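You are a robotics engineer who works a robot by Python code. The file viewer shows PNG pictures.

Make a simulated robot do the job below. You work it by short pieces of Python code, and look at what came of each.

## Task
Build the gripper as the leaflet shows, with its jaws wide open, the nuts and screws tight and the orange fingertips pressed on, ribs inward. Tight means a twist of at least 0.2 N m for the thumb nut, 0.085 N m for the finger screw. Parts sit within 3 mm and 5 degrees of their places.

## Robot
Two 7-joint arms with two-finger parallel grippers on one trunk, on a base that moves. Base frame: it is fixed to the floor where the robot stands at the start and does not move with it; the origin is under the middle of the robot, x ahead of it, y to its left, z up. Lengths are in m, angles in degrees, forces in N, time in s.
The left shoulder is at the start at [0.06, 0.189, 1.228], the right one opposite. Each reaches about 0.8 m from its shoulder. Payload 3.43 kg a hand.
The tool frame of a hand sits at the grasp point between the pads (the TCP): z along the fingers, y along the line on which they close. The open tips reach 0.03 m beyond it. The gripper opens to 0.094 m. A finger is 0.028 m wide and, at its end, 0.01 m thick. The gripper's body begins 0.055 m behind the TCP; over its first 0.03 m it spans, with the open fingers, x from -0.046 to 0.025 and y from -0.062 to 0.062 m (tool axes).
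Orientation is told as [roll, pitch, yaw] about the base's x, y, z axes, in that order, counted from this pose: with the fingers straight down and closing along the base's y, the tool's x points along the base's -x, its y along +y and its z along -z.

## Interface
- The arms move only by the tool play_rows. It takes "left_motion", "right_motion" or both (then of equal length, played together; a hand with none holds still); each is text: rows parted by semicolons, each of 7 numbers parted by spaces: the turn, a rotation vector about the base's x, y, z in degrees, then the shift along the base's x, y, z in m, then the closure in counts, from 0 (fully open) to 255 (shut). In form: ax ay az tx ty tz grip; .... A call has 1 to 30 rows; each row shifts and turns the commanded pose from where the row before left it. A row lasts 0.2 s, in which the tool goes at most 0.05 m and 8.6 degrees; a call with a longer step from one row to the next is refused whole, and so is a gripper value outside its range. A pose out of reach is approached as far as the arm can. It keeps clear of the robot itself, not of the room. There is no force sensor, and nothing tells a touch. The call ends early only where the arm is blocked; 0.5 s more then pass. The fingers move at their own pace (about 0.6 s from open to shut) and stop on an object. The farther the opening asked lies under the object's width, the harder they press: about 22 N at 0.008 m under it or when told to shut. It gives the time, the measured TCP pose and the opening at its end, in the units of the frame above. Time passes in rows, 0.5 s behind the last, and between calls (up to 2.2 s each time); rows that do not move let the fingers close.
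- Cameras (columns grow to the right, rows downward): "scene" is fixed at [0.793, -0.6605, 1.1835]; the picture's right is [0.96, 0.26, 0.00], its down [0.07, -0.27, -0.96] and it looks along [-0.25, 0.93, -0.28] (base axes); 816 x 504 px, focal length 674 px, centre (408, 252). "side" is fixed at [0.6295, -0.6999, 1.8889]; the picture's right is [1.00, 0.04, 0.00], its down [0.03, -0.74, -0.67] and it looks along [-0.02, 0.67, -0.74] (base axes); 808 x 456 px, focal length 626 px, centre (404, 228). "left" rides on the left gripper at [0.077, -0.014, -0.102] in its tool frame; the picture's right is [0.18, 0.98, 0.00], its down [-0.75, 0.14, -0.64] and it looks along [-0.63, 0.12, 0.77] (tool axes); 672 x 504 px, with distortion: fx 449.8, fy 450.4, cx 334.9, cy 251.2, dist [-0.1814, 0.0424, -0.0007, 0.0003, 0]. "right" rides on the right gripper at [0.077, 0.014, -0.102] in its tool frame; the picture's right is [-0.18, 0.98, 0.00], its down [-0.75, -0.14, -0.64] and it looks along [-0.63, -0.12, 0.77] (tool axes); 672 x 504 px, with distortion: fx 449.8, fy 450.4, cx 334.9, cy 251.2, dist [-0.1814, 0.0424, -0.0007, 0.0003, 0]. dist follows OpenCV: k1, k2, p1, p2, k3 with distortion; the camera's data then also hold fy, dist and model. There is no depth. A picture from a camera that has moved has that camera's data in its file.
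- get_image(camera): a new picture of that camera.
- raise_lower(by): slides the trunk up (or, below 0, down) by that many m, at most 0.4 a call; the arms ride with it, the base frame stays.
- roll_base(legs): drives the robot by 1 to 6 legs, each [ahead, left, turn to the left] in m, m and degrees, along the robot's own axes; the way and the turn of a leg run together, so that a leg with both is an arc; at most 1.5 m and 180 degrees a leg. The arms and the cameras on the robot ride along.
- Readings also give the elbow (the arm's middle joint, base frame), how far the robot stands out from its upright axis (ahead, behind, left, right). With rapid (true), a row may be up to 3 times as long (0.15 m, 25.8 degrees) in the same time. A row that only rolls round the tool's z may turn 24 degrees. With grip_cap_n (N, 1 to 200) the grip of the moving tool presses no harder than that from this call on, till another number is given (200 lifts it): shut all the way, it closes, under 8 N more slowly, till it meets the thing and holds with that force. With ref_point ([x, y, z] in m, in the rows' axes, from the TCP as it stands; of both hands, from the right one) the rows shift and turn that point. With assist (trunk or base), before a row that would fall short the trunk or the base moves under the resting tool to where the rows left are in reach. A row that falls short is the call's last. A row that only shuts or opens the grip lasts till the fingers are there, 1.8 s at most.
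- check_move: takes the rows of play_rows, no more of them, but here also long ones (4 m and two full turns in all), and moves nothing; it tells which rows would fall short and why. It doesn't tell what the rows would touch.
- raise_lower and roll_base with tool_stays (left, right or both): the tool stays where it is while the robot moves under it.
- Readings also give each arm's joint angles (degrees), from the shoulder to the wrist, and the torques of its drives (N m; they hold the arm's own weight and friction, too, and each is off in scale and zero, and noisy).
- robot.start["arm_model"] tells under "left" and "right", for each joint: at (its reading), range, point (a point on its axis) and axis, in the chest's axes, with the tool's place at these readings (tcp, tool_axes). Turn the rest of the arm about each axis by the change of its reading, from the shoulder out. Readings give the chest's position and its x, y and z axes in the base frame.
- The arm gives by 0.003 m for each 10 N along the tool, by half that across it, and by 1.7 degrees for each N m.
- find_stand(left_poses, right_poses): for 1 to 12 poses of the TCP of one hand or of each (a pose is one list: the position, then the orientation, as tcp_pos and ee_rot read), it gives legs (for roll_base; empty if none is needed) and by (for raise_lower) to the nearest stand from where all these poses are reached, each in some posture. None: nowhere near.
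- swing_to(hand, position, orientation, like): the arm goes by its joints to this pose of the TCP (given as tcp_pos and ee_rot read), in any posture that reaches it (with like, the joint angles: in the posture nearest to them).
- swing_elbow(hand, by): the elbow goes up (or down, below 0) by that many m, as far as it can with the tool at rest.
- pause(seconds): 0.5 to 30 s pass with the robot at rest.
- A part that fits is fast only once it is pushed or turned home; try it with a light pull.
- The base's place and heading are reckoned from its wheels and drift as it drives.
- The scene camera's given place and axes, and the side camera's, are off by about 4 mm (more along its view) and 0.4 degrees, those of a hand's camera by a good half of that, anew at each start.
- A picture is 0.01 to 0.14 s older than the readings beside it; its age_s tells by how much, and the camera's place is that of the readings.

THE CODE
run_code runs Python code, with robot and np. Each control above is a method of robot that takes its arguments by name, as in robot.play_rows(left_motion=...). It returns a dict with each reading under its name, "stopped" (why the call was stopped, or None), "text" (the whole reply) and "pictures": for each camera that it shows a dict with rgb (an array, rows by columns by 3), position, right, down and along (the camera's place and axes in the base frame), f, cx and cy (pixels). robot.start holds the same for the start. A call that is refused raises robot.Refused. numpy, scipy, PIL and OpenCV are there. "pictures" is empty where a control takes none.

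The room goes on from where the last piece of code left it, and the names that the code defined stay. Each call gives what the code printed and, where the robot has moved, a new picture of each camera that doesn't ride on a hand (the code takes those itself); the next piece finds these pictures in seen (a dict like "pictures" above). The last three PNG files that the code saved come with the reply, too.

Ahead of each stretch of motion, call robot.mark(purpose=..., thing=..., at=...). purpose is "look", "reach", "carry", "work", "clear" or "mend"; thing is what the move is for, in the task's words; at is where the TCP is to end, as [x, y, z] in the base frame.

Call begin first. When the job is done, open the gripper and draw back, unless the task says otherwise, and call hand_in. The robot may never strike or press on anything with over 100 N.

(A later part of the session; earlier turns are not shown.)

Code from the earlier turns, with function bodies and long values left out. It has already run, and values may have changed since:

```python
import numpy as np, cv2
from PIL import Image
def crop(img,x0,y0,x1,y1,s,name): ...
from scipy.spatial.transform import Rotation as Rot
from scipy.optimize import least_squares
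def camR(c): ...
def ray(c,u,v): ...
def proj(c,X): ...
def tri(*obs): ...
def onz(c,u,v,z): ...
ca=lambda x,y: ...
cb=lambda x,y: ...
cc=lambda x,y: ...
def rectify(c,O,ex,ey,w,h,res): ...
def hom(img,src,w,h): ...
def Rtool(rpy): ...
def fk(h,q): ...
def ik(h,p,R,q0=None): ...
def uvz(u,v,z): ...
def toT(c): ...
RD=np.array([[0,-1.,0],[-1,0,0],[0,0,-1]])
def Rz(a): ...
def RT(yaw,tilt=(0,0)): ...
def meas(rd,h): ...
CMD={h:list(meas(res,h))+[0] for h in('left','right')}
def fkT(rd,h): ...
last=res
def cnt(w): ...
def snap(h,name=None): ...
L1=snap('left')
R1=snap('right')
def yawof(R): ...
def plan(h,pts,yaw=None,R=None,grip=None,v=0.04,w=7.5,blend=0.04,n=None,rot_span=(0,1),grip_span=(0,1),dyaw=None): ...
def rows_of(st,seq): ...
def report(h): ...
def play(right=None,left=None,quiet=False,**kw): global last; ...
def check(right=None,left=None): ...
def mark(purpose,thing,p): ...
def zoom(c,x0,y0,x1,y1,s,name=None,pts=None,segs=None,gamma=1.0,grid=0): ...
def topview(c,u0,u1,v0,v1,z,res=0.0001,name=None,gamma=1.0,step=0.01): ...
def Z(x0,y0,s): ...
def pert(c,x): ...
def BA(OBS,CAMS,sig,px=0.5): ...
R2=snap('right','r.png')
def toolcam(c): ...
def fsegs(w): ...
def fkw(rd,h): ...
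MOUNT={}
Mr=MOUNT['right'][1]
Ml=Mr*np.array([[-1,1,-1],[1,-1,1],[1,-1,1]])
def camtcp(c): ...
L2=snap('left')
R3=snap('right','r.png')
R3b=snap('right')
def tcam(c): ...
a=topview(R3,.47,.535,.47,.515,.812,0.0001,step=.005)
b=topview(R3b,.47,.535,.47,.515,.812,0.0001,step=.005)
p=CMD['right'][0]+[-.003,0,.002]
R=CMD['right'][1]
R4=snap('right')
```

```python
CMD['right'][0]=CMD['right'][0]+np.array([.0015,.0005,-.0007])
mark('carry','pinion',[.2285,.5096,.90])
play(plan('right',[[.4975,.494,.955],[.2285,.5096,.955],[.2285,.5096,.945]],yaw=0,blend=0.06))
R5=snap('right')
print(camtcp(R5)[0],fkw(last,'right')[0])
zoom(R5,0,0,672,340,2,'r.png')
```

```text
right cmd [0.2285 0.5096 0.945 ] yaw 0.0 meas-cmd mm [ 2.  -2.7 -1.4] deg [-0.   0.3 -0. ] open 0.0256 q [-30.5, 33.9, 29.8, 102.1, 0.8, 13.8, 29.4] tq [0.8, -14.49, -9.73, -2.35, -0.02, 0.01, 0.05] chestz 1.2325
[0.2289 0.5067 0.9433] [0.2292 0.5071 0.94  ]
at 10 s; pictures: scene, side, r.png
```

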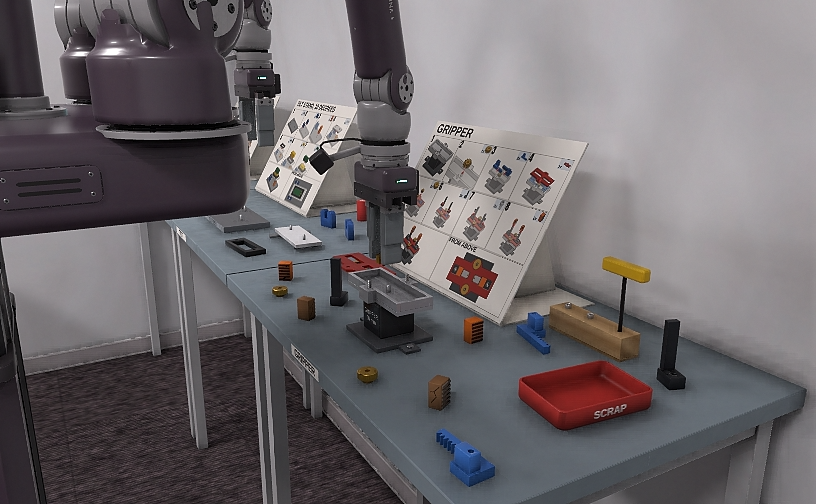

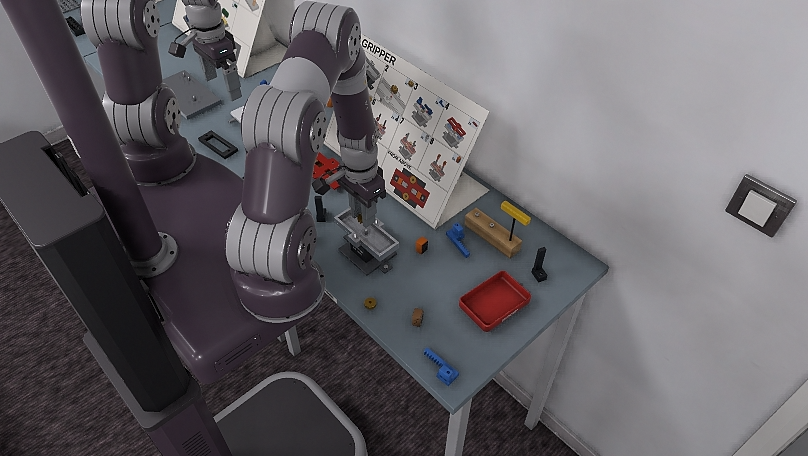

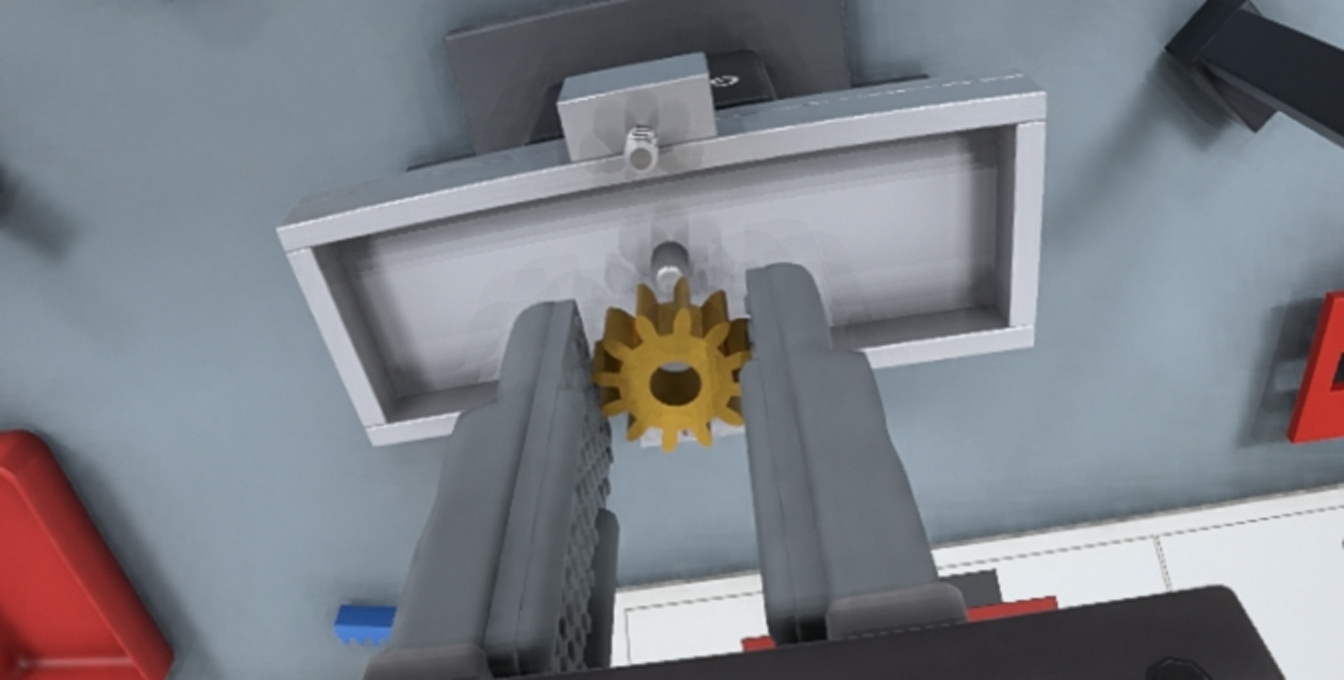

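```python
from scipy.ndimage import map_coordinates, gaussian_filter
def prep(c):
    if 'lab' not in c: c['lab']=gaussian_filter(np.sqrt(c['rgb'].astype(float)+4)*16,(0.6,0.6,0))
    return c['lab']
def sample(segs,step=0.002):
    out=[]
    for i,sg in enumerate(segs):
        sg=np.array(sg,float)
        if len(sg)==2:
            n=max(2,int(np.linalg.norm(sg[1]-sg[0])/step));out+=[(i,t) for t in np.linspace(0,1,n+2)[1:-1]]
        else: out+=[(i,t) for t in (np.arange(len(sg)-1)+.5)/(len(sg)-1)]
    return out
def evalp(segs,sm):
    A=[];B=[]
    for i,t in sm:
        sg=segs[i];n=len(sg)-1;k=min(int(t*n),n-1);f=t*n-k;a,b=np.asarray(sg[k]),np.asarray(sg[k+1]);A.append(a+(b-a)*f);B.append(b-a)
    return np.array(A),np.array(B)
def findedges(c,segs,sm,rng,mask=None,thr=3):
    im=prep(c);X,T=evalp(segs,sm);p=proj(c,X);t=proj(c,X+T/np.linalg.norm(T,axis=1)[:,None]*1e-4)-p;t/=np.linalg.norm(t,axis=1)[:,None];n=np.stack([-t[:,1],t[:,0]],1)
    ds=np.arange(-rng-.75,rng+.76,.25);g=0
    for o in(-1,0,1):
        q=p[:,None]+n[:,None]*ds[None,:,None]+o*t[:,None]
        g=g+np.stack([map_coordinates(im[...,k],[q[...,1],q[...,0]],order=1,mode='nearest') for k in range(3)],-1)/3
    G=np.linalg.norm(g[:,4:]-g[:,:-4],axis=-1);d2=ds[2:-2];Gw=G*np.exp(-.5*(d2/(rng*1.0))**2)
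    ismax=np.zeros_like(G,bool);ismax[:,1:-1]=(G[:,1:-1]>=G[:,:-2])&(G[:,1:-1]>=G[:,2:])
    j=np.argmax(Gw*ismax,1);r=np.arange(len(j));j=np.clip(j,1,len(d2)-2)
    a,b,cc_=G[r,j-1],G[r,j],G[r,j+1];off=d2[j]+.25*np.clip((a-cc_)/(2*(a-2*b+cc_)-1e-9),-1,1)
    H,Wd=im.shape[:2];ok=(b>thr)&ismax[r,j]&(p[:,0]>4)&(p[:,0]<Wd-5)&(p[:,1]>4)&(p[:,1]<H-5)
    if mask is not None: ok&=~mask[np.clip(p[:,1].astype(int),0,H-1),np.clip(p[:,0].astype(int),0,Wd-1)]
    return p+n*off[:,None],n,ok
def edgefit(model,x0,sig,rngs=(6,3,2,1.5),step=0.002,verbose=True,pxs=.5,thr=3):
    """model(x)-> list of (cam,segs,mask); prior sig about x0"""
    x0=np.array(x0,float);sig=np.array(sig,float);x=x0.copy();sms=[sample(s,step) for c,s,m in model(x)]
    for rng in rngs:
        E=[findedges(c,s,sm,rng,m,thr) for (c,s,m),sm in zip(model(x),sms)]
        def f(y):
            r=[(((proj(c,evalp(s,sm)[0])-q)*n).sum(1))[ok]/pxs for (c,s,m),sm,(q,n,ok) in zip(model(x0+y*sig),sms,E)]
            r=np.concatenate(r);r=np.sign(r)*np.sqrt(np.log1p(r*r/(rng/1.5)**2))*(rng/1.5)
            return np.r_[r*.5,y]
        s_=least_squares(f,(x-x0)/sig,diff_step=None,method='lm' if sum(e[2].sum() for e in E)>0 else 'trf');x=x0+s_.x*sig
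    nn=len(s_.fun)-len(x);sd=np.sqrt(np.diag(np.linalg.inv(s_.jac.T@s_.jac)))*sig
    if verbose: print('n',nn,'of',sum(map(len,sms)),'rms px %.2f'%(np.sqrt(np.mean(s_.fun[:nn]**2))*2*pxs))
    edgefit.sd=sd;edgefit.E=E
    return x
def boxpts(a,b): return np.array([[x,y,z] for x in(a[0],b[0]) for y in(a[1],b[1]) for z in(a[2],b[2])])
def hullmask(c,sets,dil=4,m=None):
    m=np.zeros(c['rgb'].shape[:2],np.uint8) if m is None else m.astype(np.uint8)
    for X in sets: cv2.fillConvexPoly(m,cv2.convexHull(np.round(proj(c,X)).astype(np.int32)),1)
    return cv2.dilate(m,np.ones((2*dil+1,2*dil+1),np.uint8))>0
def handmask(c,extra=()):
    t=tcam(c);w=c['open']/2
    sets=[boxpts((-.015,s*(w-.001),.018),(.015,s*(w+.012),.031)) for s in(1,-1)]+[boxpts((-.015,s*(w-.001),-.05),(.015,s*(w+.017),.019)) for s in(1,-1)]+list(extra)
    m=np.zeros((504,672),np.uint8);pg=np.array([[0,352],[60,352],[620,286],[672,286],[672,504],[0,504]])
    if c['hand']=='left': pg=np.c_[672-pg[:,0],pg[:,1]-8*(pg[:,1]<500)]
    cv2.fillPoly(m,[pg.astype(np.int32)],1)
    return hullmask(t,sets,4,m)
def rect(x0,x1,y0,y1,z):
    q=np.array([[x0,y0,z],[x1,y0,z],[x1,y1,z],[x0,y1,z]],float);return [q[[i,(i+1)%4]] for i in range(4)]
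def circ(x,y,z,r,n=24,a0=0,a1=360):
    a=np.radians(np.linspace(a0,a1,n+1));return np.c_[x+r*np.cos(a),y+r*np.sin(a),z+0*a]
def xf(segs,p,R): return [np.asarray(s)@R.T+p for s in segs]
topview(R5,.145,.315,.46,.55,.878,0.000125,'a.png')
```

```text
at 10 s; pictures: a.png
```

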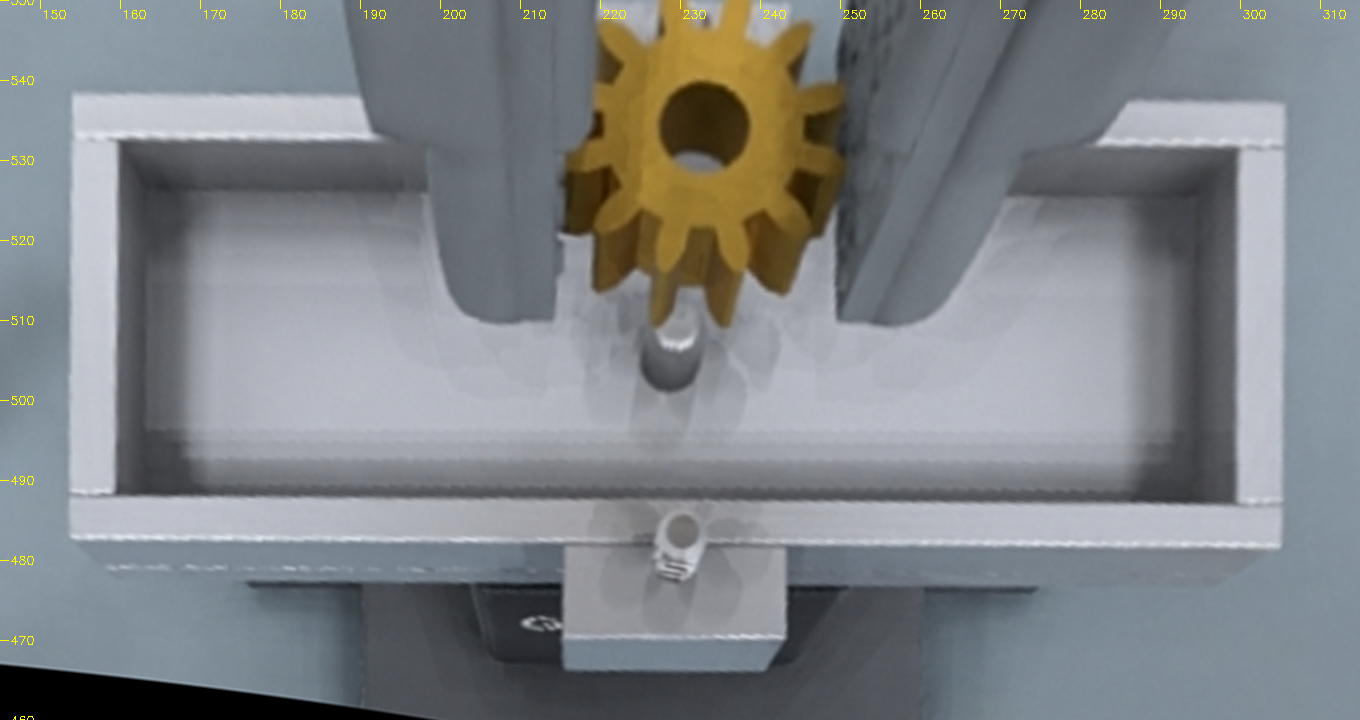

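```python
def hsegs(L,Wd,l,w):
    s=rect(-L/2,L/2,-Wd/2,Wd/2,0)+rect(-l/2,l/2,-w/2,w/2,0)
    return s[1:]+[np.array([[-L/2,-Wd/2,0],[-.016,-Wd/2,0]]),np.array([[.016,-Wd/2,0],[L/2,-Wd/2,0]])]
gearbox=boxpts((-.015,-.015,.02),(.015,.015,.033))
m5=handmask(R5,[gearbox]);m1=handmask(R1)
def model(x):
    s=xf(hsegs(*x[4:8]),x[:3],Rz(x[3]))
    return [(pert(R5,x[8:14]),s,m5),(pert(R1,x[14:20]),s,m1)]
for c in(R5,R1): prep(c)
x=edgefit(model,[.2296,.5099,.878,-.45,.1516,.0557,.1401,.0443]+[0]*12,[.003]*3+[1]+[.002]*4+([.001]*3+[.003]*3)*2,rngs=(3,2,1.5))
print(x[:8],edgefit.sd[:8]*1e3);print(x[8:14]*1e3,x[14:]*1e3)
HP,HY,HD=x[:3].copy(),x[3],x[4:8].copy()
c5=pert(R5,x[8:14])
zoom(c5,120,20,540,240,3,'a.png',segs=xf(hsegs(*HD)+[circ(0,0,-.001,.0025),circ(0,0,-.011,.0039),circ(0,-.0295,.011,.002)],HP,Rz(HY)))
t=tcam(R5)
def gsegs(x): return [circ(x[0],x[1],x[2],x[3])]
g=edgefit(lambda x:[(t,gsegs(x),None)],[-.0005,0,.0215,.0042],[.002,.002,.00001,.001],rngs=(4,2,1.5));print(g*1e3)
tips=[[g[0]+.01375*np.cos(a),g[1]+.01375*np.sin(a),g[2]] for a in np.radians(15+30*np.arange(12))]
zoom(t,280,125,400,240,7,'b.png',segs=gsegs(g),pts=tips+[np.array(q)+[0,0,.0102] for q in tips if q[0]>.005])
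p,R=camtcp(c5);print('tcp',p,'gear',p+R@g[:3],'axle',HP)
```

```text
n 634 of 742 rms px 0.17
[ 0.2295  0.5098  0.8779 -0.4136  0.152   0.0559  0.1402  0.0447] [  0.8477   0.9697   1.4621 130.3331   0.8852   0.3381   0.8187   0.2753]
[-0.0734 -0.3169  0.2394  0.1318  0.3249  0.0827] [ 0.09    0.3281 -0.224   0.4409 -0.1897 -0.3982]
n 24 of 24 rms px 0.21
[ 0.0621  0.357  21.5     4.1781]
tcp [0.2288 0.5063 0.9435] gear [0.2283 0.5064 0.922 ] axle [0.2295 0.5098 0.8779]
at 10 s; pictures: a.png, b.png
```

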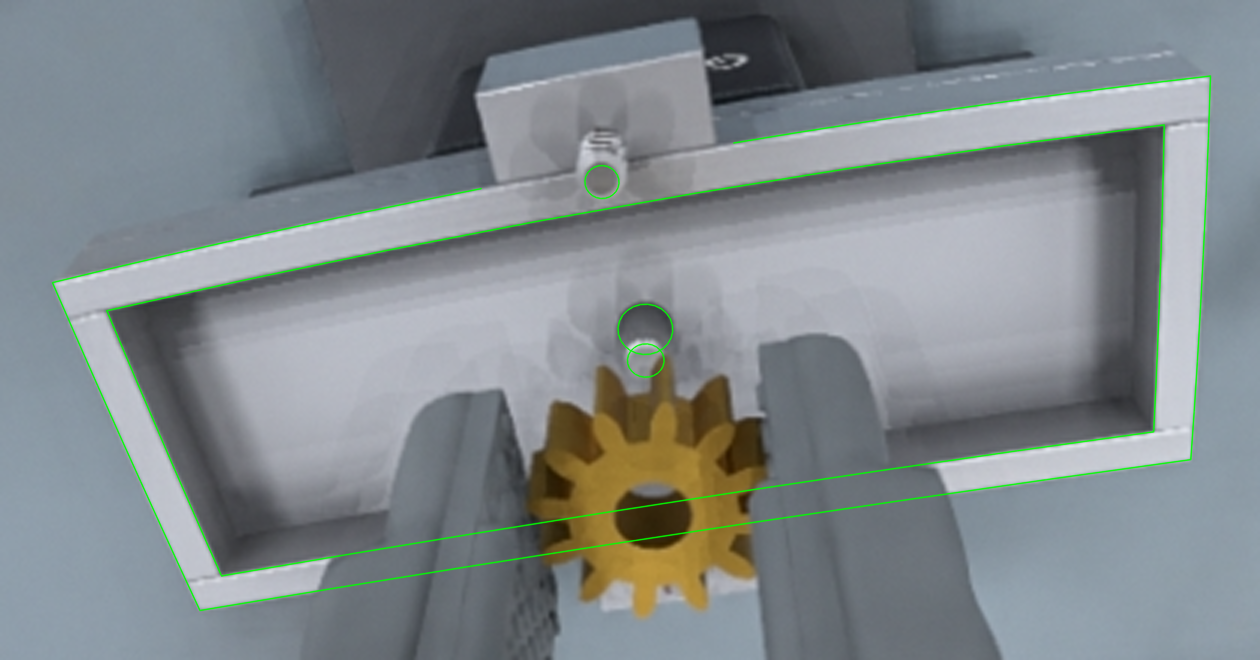

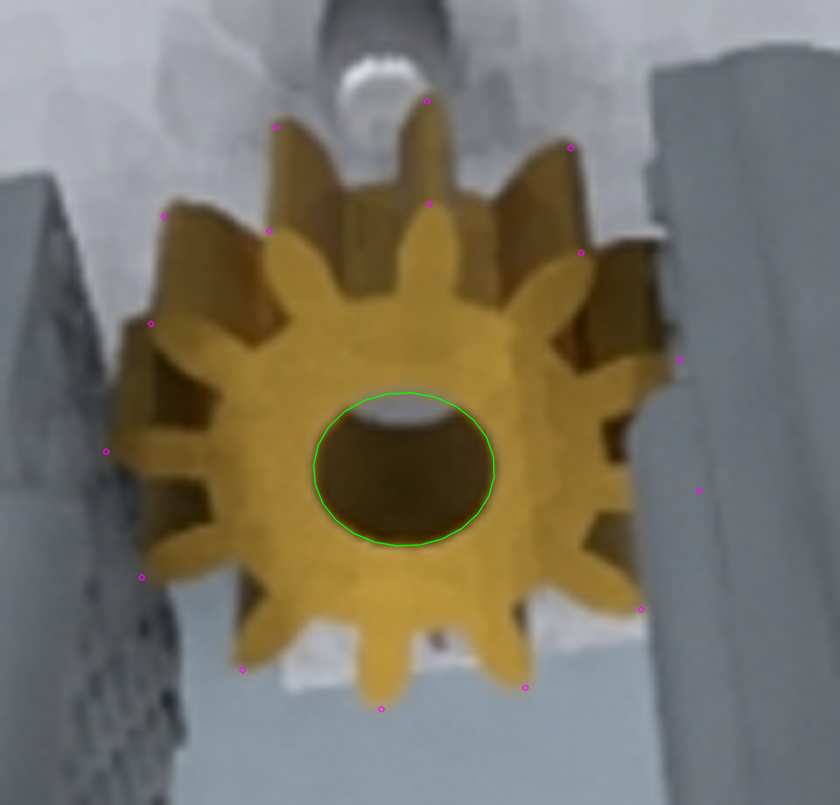

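```python
c1=pert(R1,x[14:20])
a=topview(c1,.305,.405,.655,.715,.812,0.0001,step=.005);b=topview(c1,.495,.595,.39,.45,.812,0.0001,step=.005)
Image.fromarray(np.vstack([a,b])).save('a.png')
```

```text
Traceback (most recent call last):
  File "code17", line 4, in <module>
    Image.fromarray(np.vstack([a,b])).save('a.png')
                    ~~~~~~~~~^^^^^^^
ValueError: all the input array dimensions except for the concatenation axis must match exactly, but along dimension 1, the array at index 0 has size 1000 and the array at index 1 has size 999
at 10 s; pictures: none, as the robot has not moved
```

```python
def stack(ims,name,axis=0):
    o=1-axis;m=max(i.shape[o] for i in ims);out=[]
    for i in ims:
        pad=[(0,0),(0,0),(0,0)];pad[o]=(0,m-i.shape[o]);pad[axis]=(0,3);out.append(np.pad(i,pad))
    Image.fromarray(np.concatenate(out,axis)).save(name)
stack([a,b],'a.png')
```

```text
at 10 s; pictures: a.png
```

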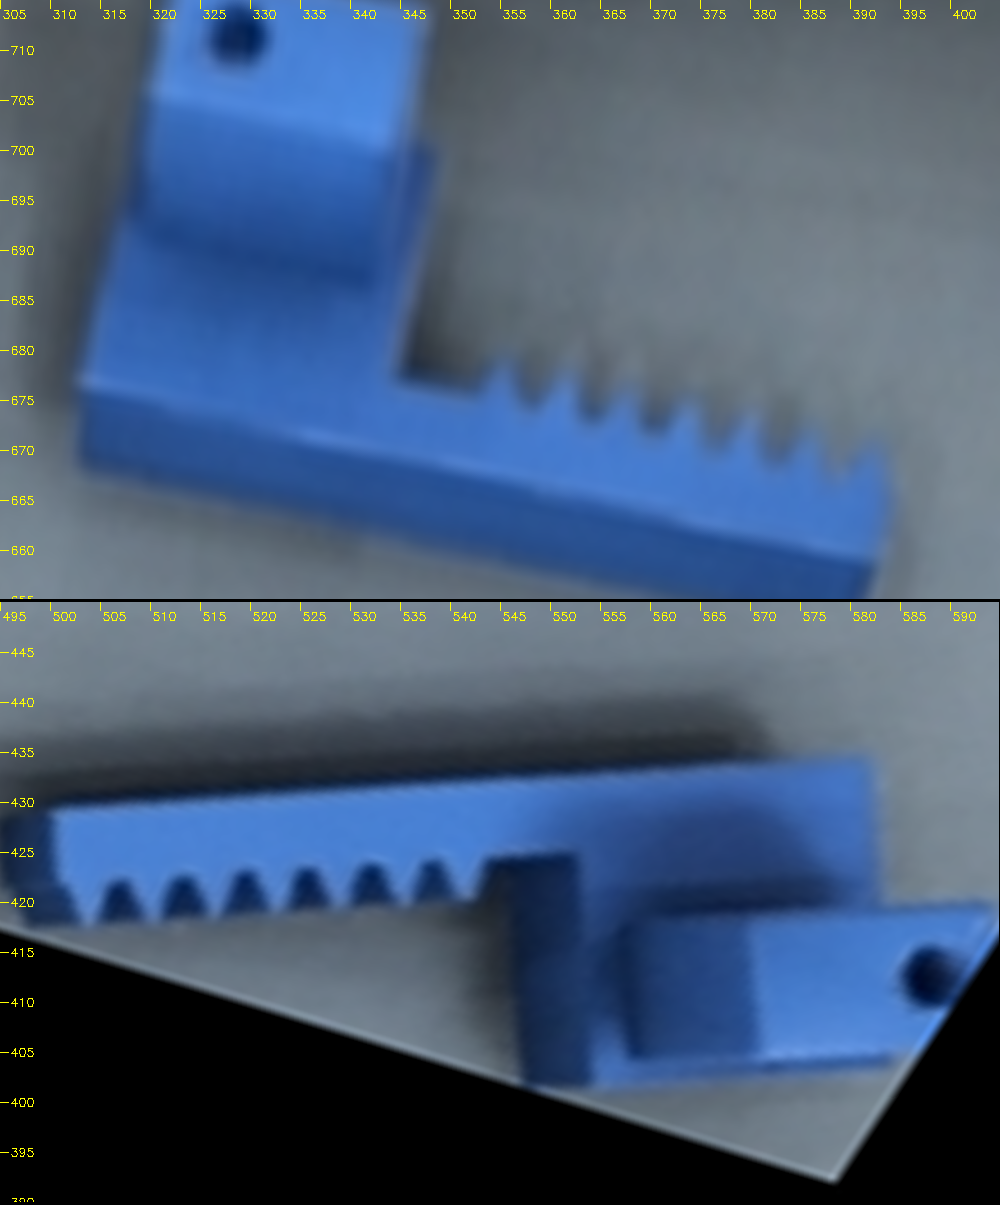

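```python
HR=Rz(HY)
def H(x,y,z): return HP+HR@np.array([x,y,z],float)
def toH(X): return (np.asarray(X)-HP)@HR
def pert2(c,x,ctr):
    # rotate about ctr, then shift
    c=dict(c);Q=Rot.from_rotvec(x[3:]).as_matrix();M=camR(c)@Q.T;c['position']=ctr+Q@(c['position']-ctr)+x[:3];c['right'],c['down'],c['along']=M;return c
def loc(c,segs=None,mask=None,rngs=(8,4,2,1.5),rs=.004,x0=None):
    prep(c);s=xf(hsegs(*HD),HP,HR) if segs is None else segs;ctr=camtcp(c)[0]
    x=edgefit(lambda x:[(pert2(c,x,ctr),s,mask)],[0]*6 if x0 is None else x0,[.002]*3+[rs]*3,rngs=rngs)
    c2=pert2(c,x,ctr);p,R=camtcp(c2);c2['vp'],c2['vR']=p,R;c2['segs']=s
    print('loc shift mm',np.round(x[:3]*1e3,2),'deg',np.round(np.degrees(x[3:]),2),'sd',np.round(edgefit.sd[:3]*1e3,2),'| tcp',p,'vis-cmd',np.round((p-c['cp'])*1e3,2),'rot',np.round(np.degrees(Rot.from_matrix(R@c['cR'].T).as_rotvec()),2))
    return c2
def resync(h,p): CMD[h][0]=np.array(p,float).copy()
resync('right',p)
gl=g[:3].copy()
tgt=H(0,0,.033)-RT(14)@np.array([gl[0],gl[1],0])
play(plan('right',[tgt+[0,0,.012],tgt],yaw=14,v=0.02,blend=.01))
R6=snap('right');c=loc(R6,mask=handmask(R6,[gearbox]))
print('gear in H',toH(c['vp']+c['vR']@gl)*1e3)
zoom(c,0,0,672,340,2,'r.png',segs=c['segs'])
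```

```text
right cmd [0.2298 0.5099 0.9109] yaw 14.0 meas-cmd mm [-1.   2.1  1. ] deg [ 0.24  0.27 -0.1 ] open 0.0256 q [-30.2, 39.5, 31.1, 98.0, 0.5, 11.2, 15.5] tq [0.71, -15.9, -9.83, -1.71, -0.01, 0.02, 0.07] chestz 1.2325
n 277 of 371 rms px 0.24
loc shift mm [-0.42 -2.16 -1.27] deg [-0.02  0.02 -0.02] sd [0.18 0.07 0.08] | tcp [0.2286 0.5102 0.9107] vis-cmd [-1.21  0.24 -0.2 ] rot [ 0.14  0.21 -0.1 ]
gear in H [-1.2955  0.2824 11.3056]
at 11 s; pictures: scene, side, r.png
```

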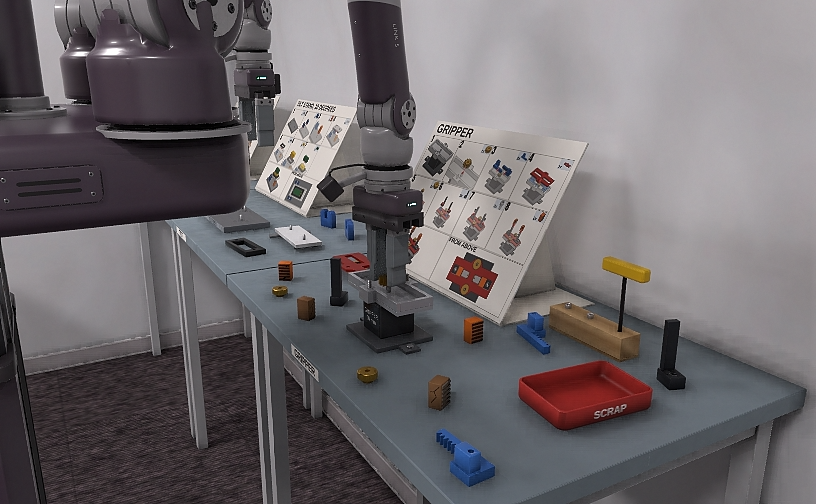

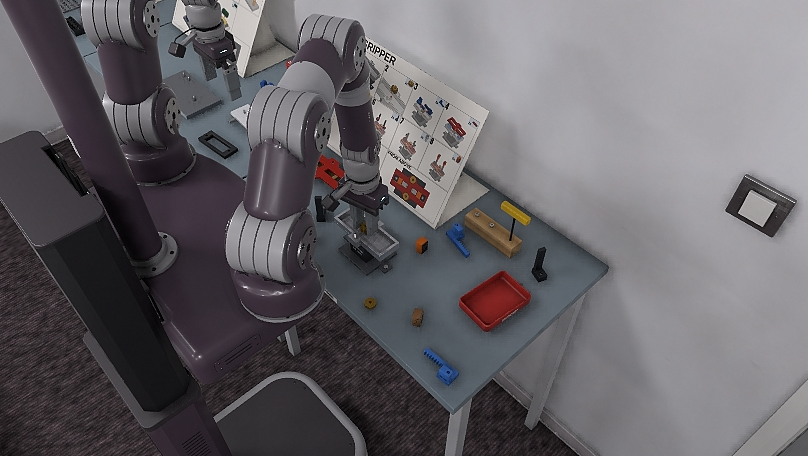

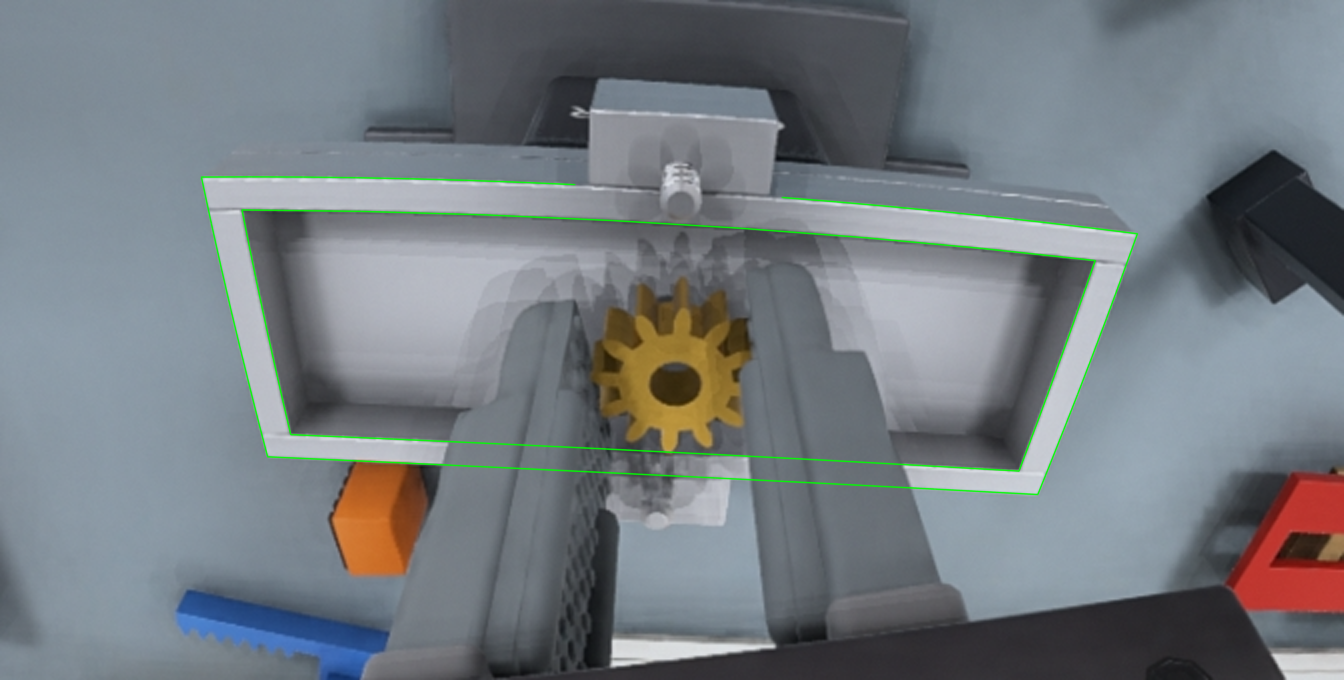

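```python
resync('right',c['vp']);R=CMD['right'][1]
p0=c['vp']+HR@np.array([.0013,-.00028,0])
play([(p0+[0,0,-.0005],R,255),(p0+[0,0,-.002],R,255)]+[(p0+[0,0,-d],R,255) for d in(.004,.007,.010,.0115)])
R7=snap('right');c=loc(R7,mask=handmask(R7,[gearbox]))
g=edgefit(lambda x:[(tcam(R7),gsegs(x),None)],list(gl)+[.0042],[.002,.002,.00001,.0001],rngs=(3,2,1.5));print(g*1e3)
print('gear in H',toH(c['vp']+c['vR']@gl)*1e3)
zoom(c,200,80,480,300,4,'r.png')
```

```text
right cmd [0.2299 0.5099 0.8992] yaw 14.0 meas-cmd mm [-0.6  1.1  1.2] deg [-0.1  -0.02 -0.2 ] open 0.0256 q [-30.1, 41.5, 31.4, 96.6, 0.5, 10.5, 15.5] tq [0.29, -16.27, -10.58, -3.26, -0.09, -0.52, 0.11] chestz 1.2325
n 282 of 371 rms px 0.25
loc shift mm [ 1.19 -1.78 -0.92] deg [-0.05  0.02 -0.  ] sd [0.15 0.05 0.07] | tcp [0.2296 0.51   0.8992] vis-cmd [-0.25  0.11  0.03] rot [ 0.03  0.08 -0.23]
n 24 of 24 rms px 0.24
[ 0.0737  0.3697 21.5     4.2   ]
gear in H [-0.1969  0.07   -0.1672]
at 13 s; pictures: scene, side, r.png
```

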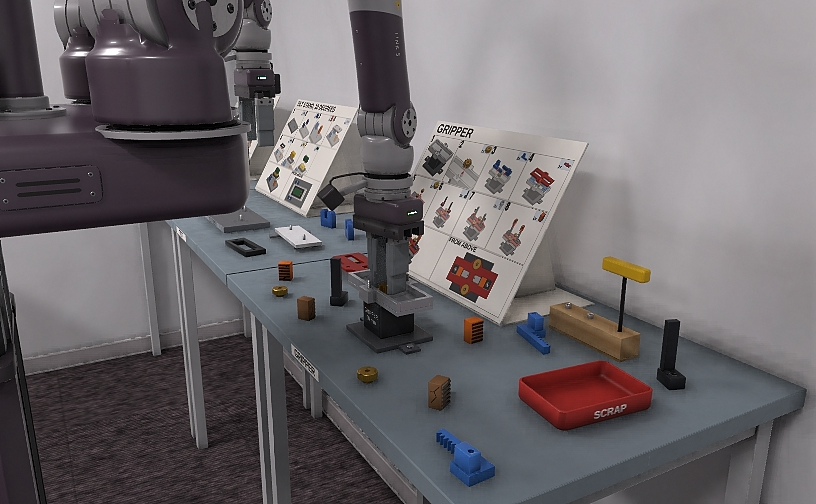

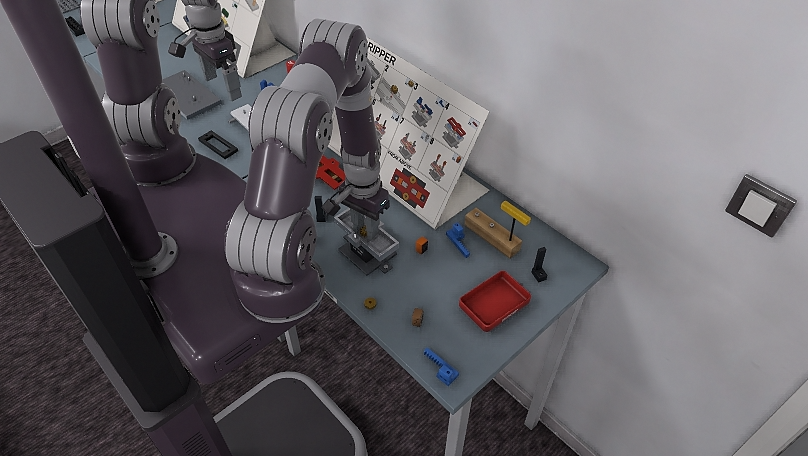

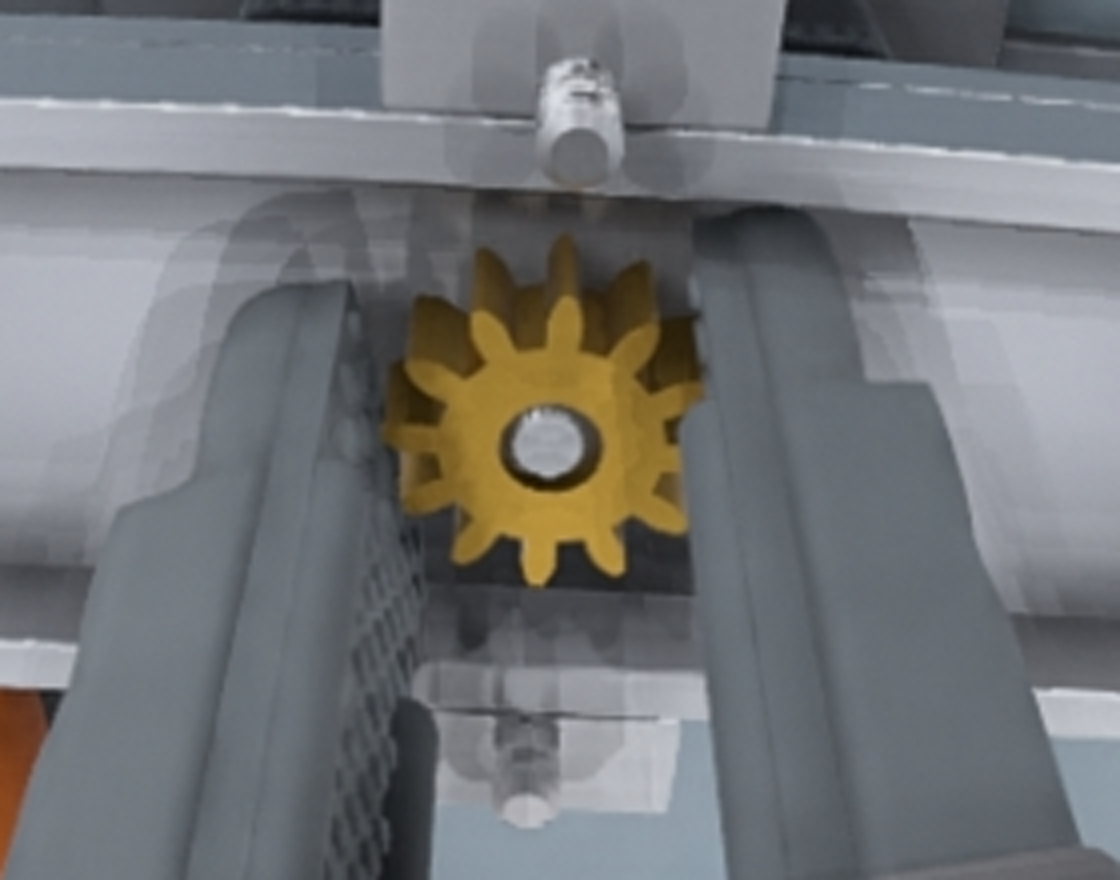

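```python
resync('right',c['vp']);p,R,_=CMD['right']
mark('clear','pinion',p+[0,0,.03])
play([(p,R,cnt(.031)),(p+[0,0,.004],R,cnt(.031))],quiet=True)
mark('reach','right rack',[.568,.412,.848])
play(plan('right',[p+[0,0,.055],[.56,.415,.945],[.568,.412,.90]],yaw=3.4,grip=.045,blend=.04,rot_span=(.2,1),grip_span=(.25,.9)))
R8=snap('right')
print(camtcp(R8)[0])
zoom(R8,130,0,672,300,2.5,'r.png')
topview(R8,.49,.595,.39,.445,.812,0.00008,'a.png',step=.005)
```

```text
right cmd [0.568 0.412 0.9  ] yaw 3.4 meas-cmd mm [ 1.   3.7 -0.2] deg [-0.02  0.3   0.3 ] open 0.0458 q [38.2, 22.2, 53.7, 102.3, 7.5, 1.9, -49.6] tq [0.92, -12.41, -8.58, -0.86, -0.03, 0.03, 0.08] chestz 1.2215
[0.5707 0.4163 0.9005]
at 17 s; pictures: scene, side, r.png, a.png
```

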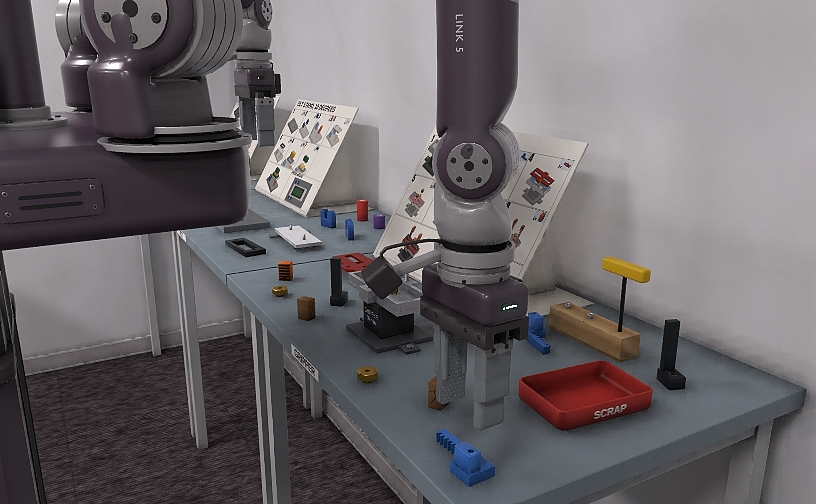

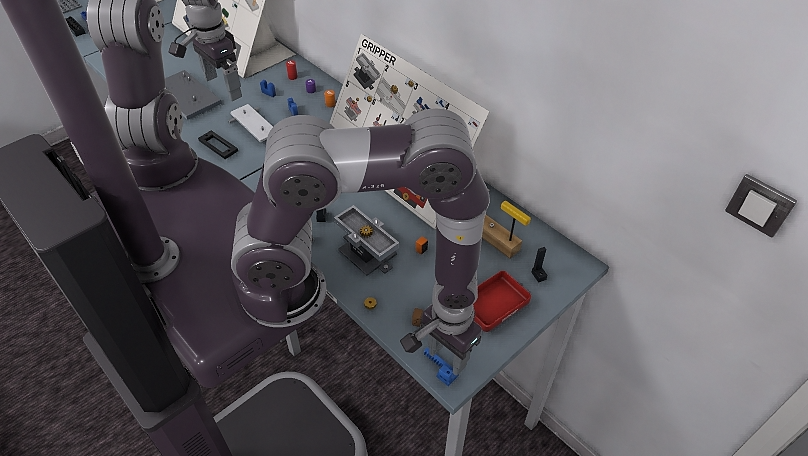

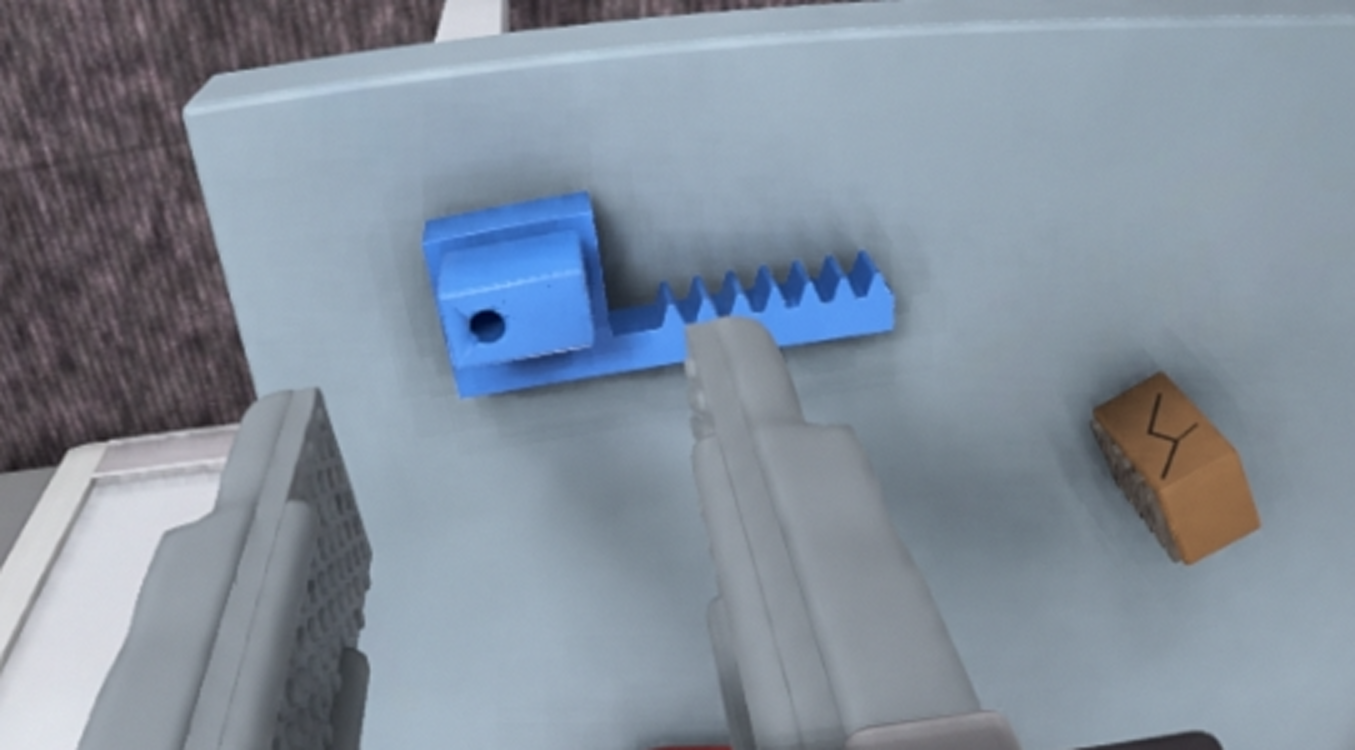

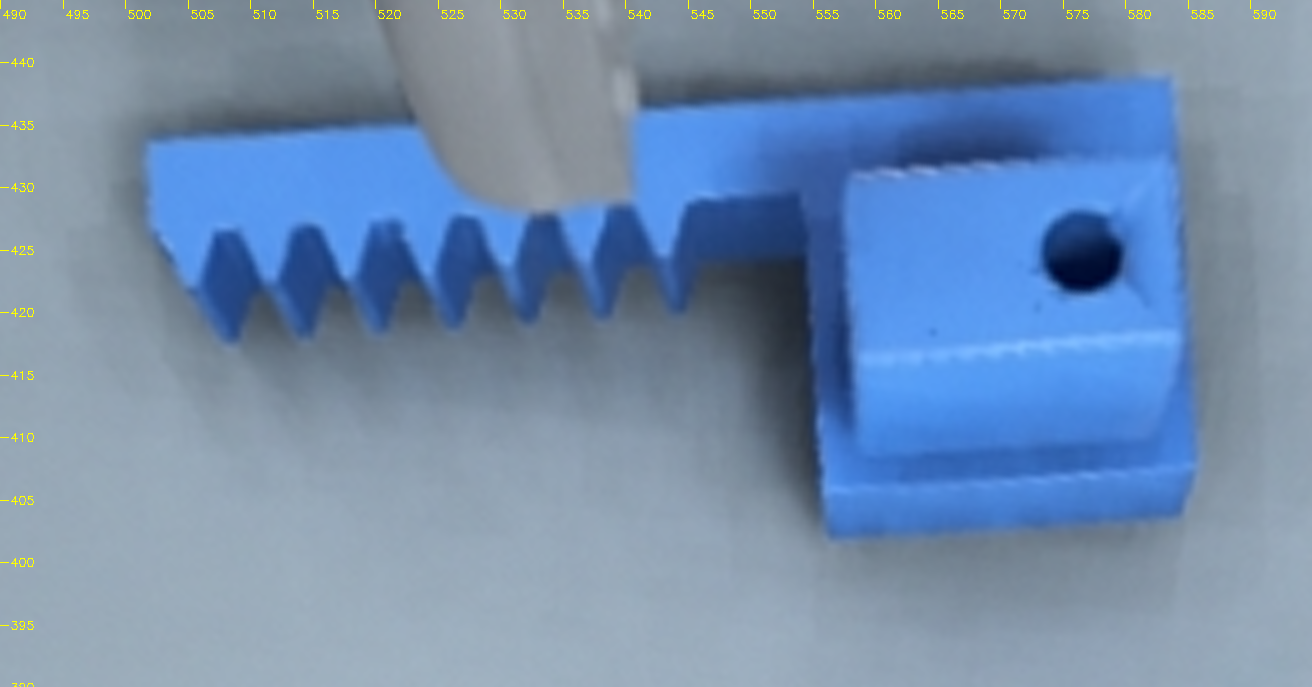

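```python
PITCH=np.pi*.002
RD_=dict(L=.0815,bl=.030,bw=.031,root=.0074,tip=.0119,t0=.041,hb=.021,bx0=.003,bx1=.027,by=.007,hx=.009,th=.010,yb=.022)
def rsegs(d,side=1,parts='all'):
    # origin: outer end, housing centre line, top of body; x outward, y to the rack's back. side=1: camera sees the tooth side
    yb=d['yb'];A=lambda *q:np.array(q,float);s=[]
    yr=yb-d['root'];yt=yb-d['tip'];yf=yb-d['bw']
    s+=[A([-d['L'],yb,0],[0,yb,0]),A([0,yb,0],[0,yf if side==1 else .004,0]),A([-d['L'],yb,0],[-d['L'],yr,0]),A([-d['bl'],yr,0],[-d['bl'],yf if side==1 else .004,0]),A([-d['bl']-.001,yr,0],[-d['t0']+.003,yr,0])]
    for k in range(7):
        xc=-d['t0']-k*PITCH
        for sg in(1,-1): s.append(A([xc+sg*.0005,yt+.0003,0],[xc+sg*.0020,yr-.0003,0]))
    s+=[circ(-d['hx'],0,d['hb'],.0028,16)]
    if side==1:
        s+=[A([-d['bl'],yf,-d['th']],[0,yf,-d['th']]),A([-d['bl'],yf,0],[0,yf,0])]
        s+=[A([-d['bx1'],-d['by'],d['hb']-.001],[-d['bx1'],d['by'],d['hb']-.001])]
    else: s+=[A([-d['L'],yb,-d['th']],[0,yb,-d['th']])]
    return s
keys=['L','bl','bw','root','t0','hb','hx','th','bx1']
m8=handmask(R8);prep(R8)
def model(x):
    d=dict(RD_);d.update(zip(keys,x[4:13]));s=xf(rsegs(d),x[:3],Rz(x[3]))
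    return [(R8,s,m8),(pert(c1,x[13:19]),s[:-4]+s[-4:-3],None)]
x=edgefit(model,[.5849,.4168,.812,3.4]+[RD_[k] for k in keys]+[.0017*-1,-.003,0,0,0,0][:0]+[.0017,.0040,0,0,0,0],[.002]*3+[1]+[.001]*9+[.002]*3+[.002]*3,rngs=(3,2,1.5,1.5),step=.0015)
print(x[:4],dict(zip(keys,np.round(x[4:13]*1e3,2))),x[13:]*1e3);print(edgefit.sd[:13]*1e3)
md=model(x)
stack([zoom(R8,290,65,500,170,6,segs=md[0][1]),zoom(md[1][0],0,0,120,60,8,segs=md[1][1])],'a.png')
```

```text
n 271 of 329 rms px 0.23
[0.585  0.4163 0.8133 3.6459] {'L': np.float64(81.84), 'bl': np.float64(29.9), 'bw': np.float64(31.0), 'root': np.float64(7.72), 't0': np.float64(41.12), 'hb': np.float64(19.28), 'hx': np.float64(10.08), 'th': np.float64(11.79), 'bx1': np.float64(26.9)} [ 2.3403  3.757   0.0403 -0.0746 -0.1593 -0.1854]
[  0.1397   0.4857   0.9041 152.2245   0.4186   0.2024   0.2088   0.2743   0.3373   0.404    0.2097   0.4607   0.2147]
at 17 s; pictures: a.png
```

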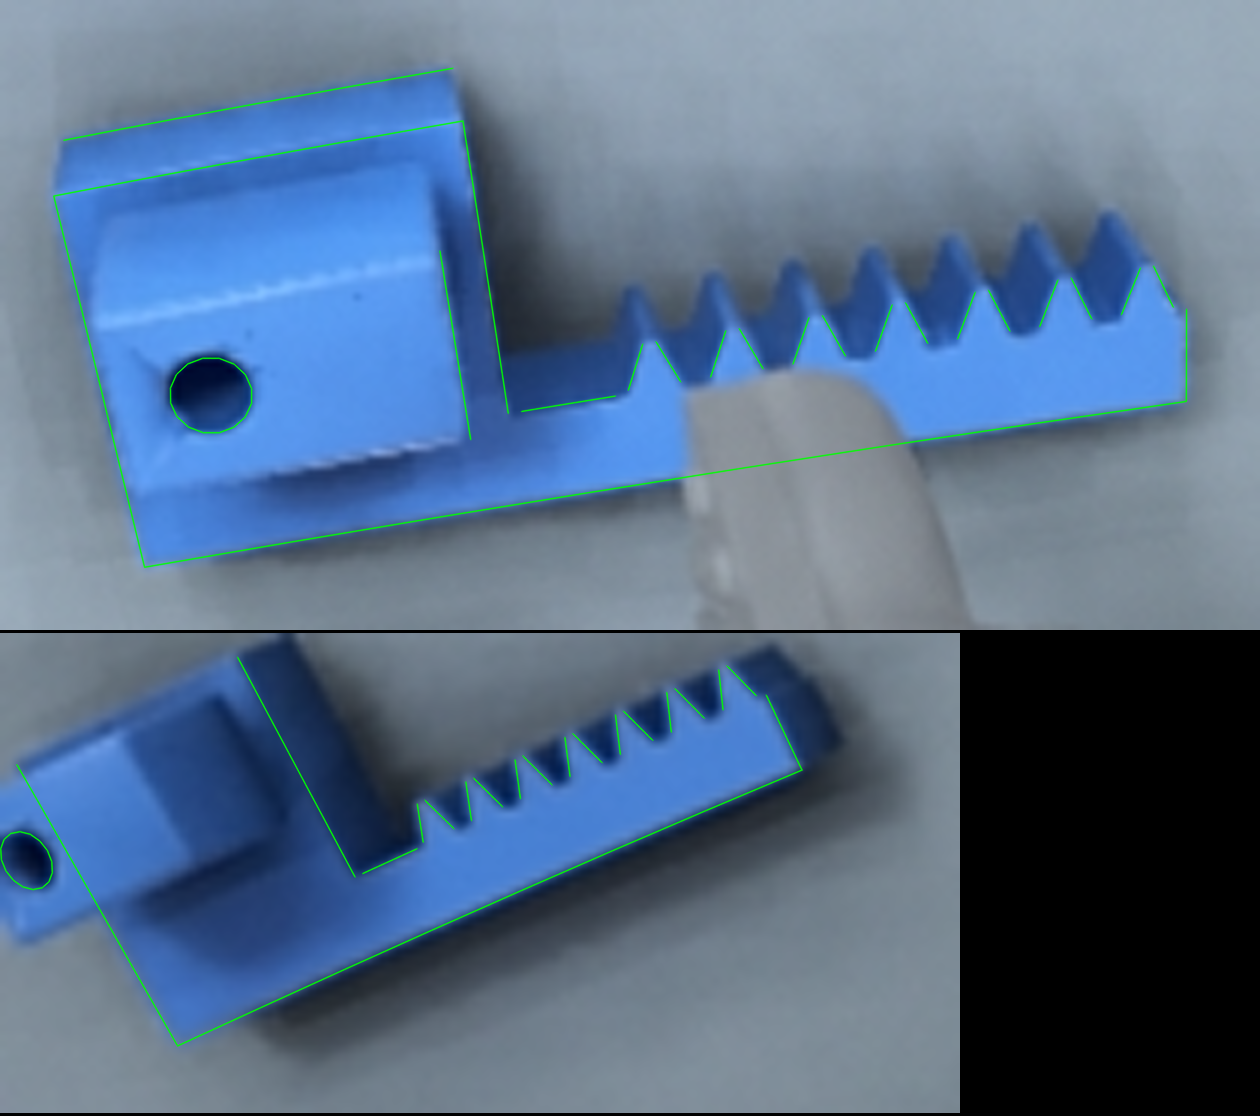

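```python
RD_.update(L=.08185,bl=.030,bw=.031,root=.0076,t0=.0411,hb=.0195,hx=.010,th=.011,bx1=.027)
resync('right',camtcp(R8)[0])
tg_=np.array([.570,.4153,.8485])
sq=plan('right',[tg_],yaw=3.5,grip=.036,v=.025)
play(sq+[(sq[-1][0],sq[-1][1],cnt(.03)),(sq[-1][0],sq[-1][1],255)])
R9=snap('right')
def fitheld(c,segs,p0,R0,mask,sig=(.003,.003,.003,.01,.01,.03),rngs=(8,4,2,1.5),step=.0015,thr=3):
    t=tcam(c);prep(t)
    f=lambda x:(p0+x[:3],Rot.from_rotvec(x[3:]).as_matrix()@R0)
    x=edgefit(lambda x:[(t,xf(segs,*f(x)),mask)],[0]*6,sig,rngs=rngs,step=step,thr=thr)
    print('held p mm',np.round(f(x)[0]*1e3,2),'rot deg',np.round(np.degrees(x[3:]),2),'sd',np.round(edgefit.sd[:3]*1e3,2),np.round(np.degrees(edgefit.sd[3:]),2))
    return f(x)
hp,hR=fitheld(R9,rsegs(RD_),RD.T@np.array([.015,0,-.0352]),RD.T,handmask(R9))
zoom(tcam(R9),230,80,570,280,4,'a.png',segs=xf(rsegs(RD_),hp,hR))
```

```text
right cmd [0.57   0.4153 0.8485] yaw 3.5 meas-cmd mm [-1.9 -2.3  0. ] deg [0.1  0.01 0.2 ] open 0.0233 q [38.3, 24.5, 68.5, 85.9, 8.9, 1.0, -51.1] tq [0.72, -12.03, -7.69, -0.68, -0.04, -0.01, 0.1] chestz 1.2216
n 95 of 191 rms px 0.31
held p mm [ -0.67 -14.38  36.09] rot deg [0.14 0.15 0.41] sd [0.36 0.12 0.61] [0.34 0.3  0.22]
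at 19 s; pictures: scene, side, a.png
```

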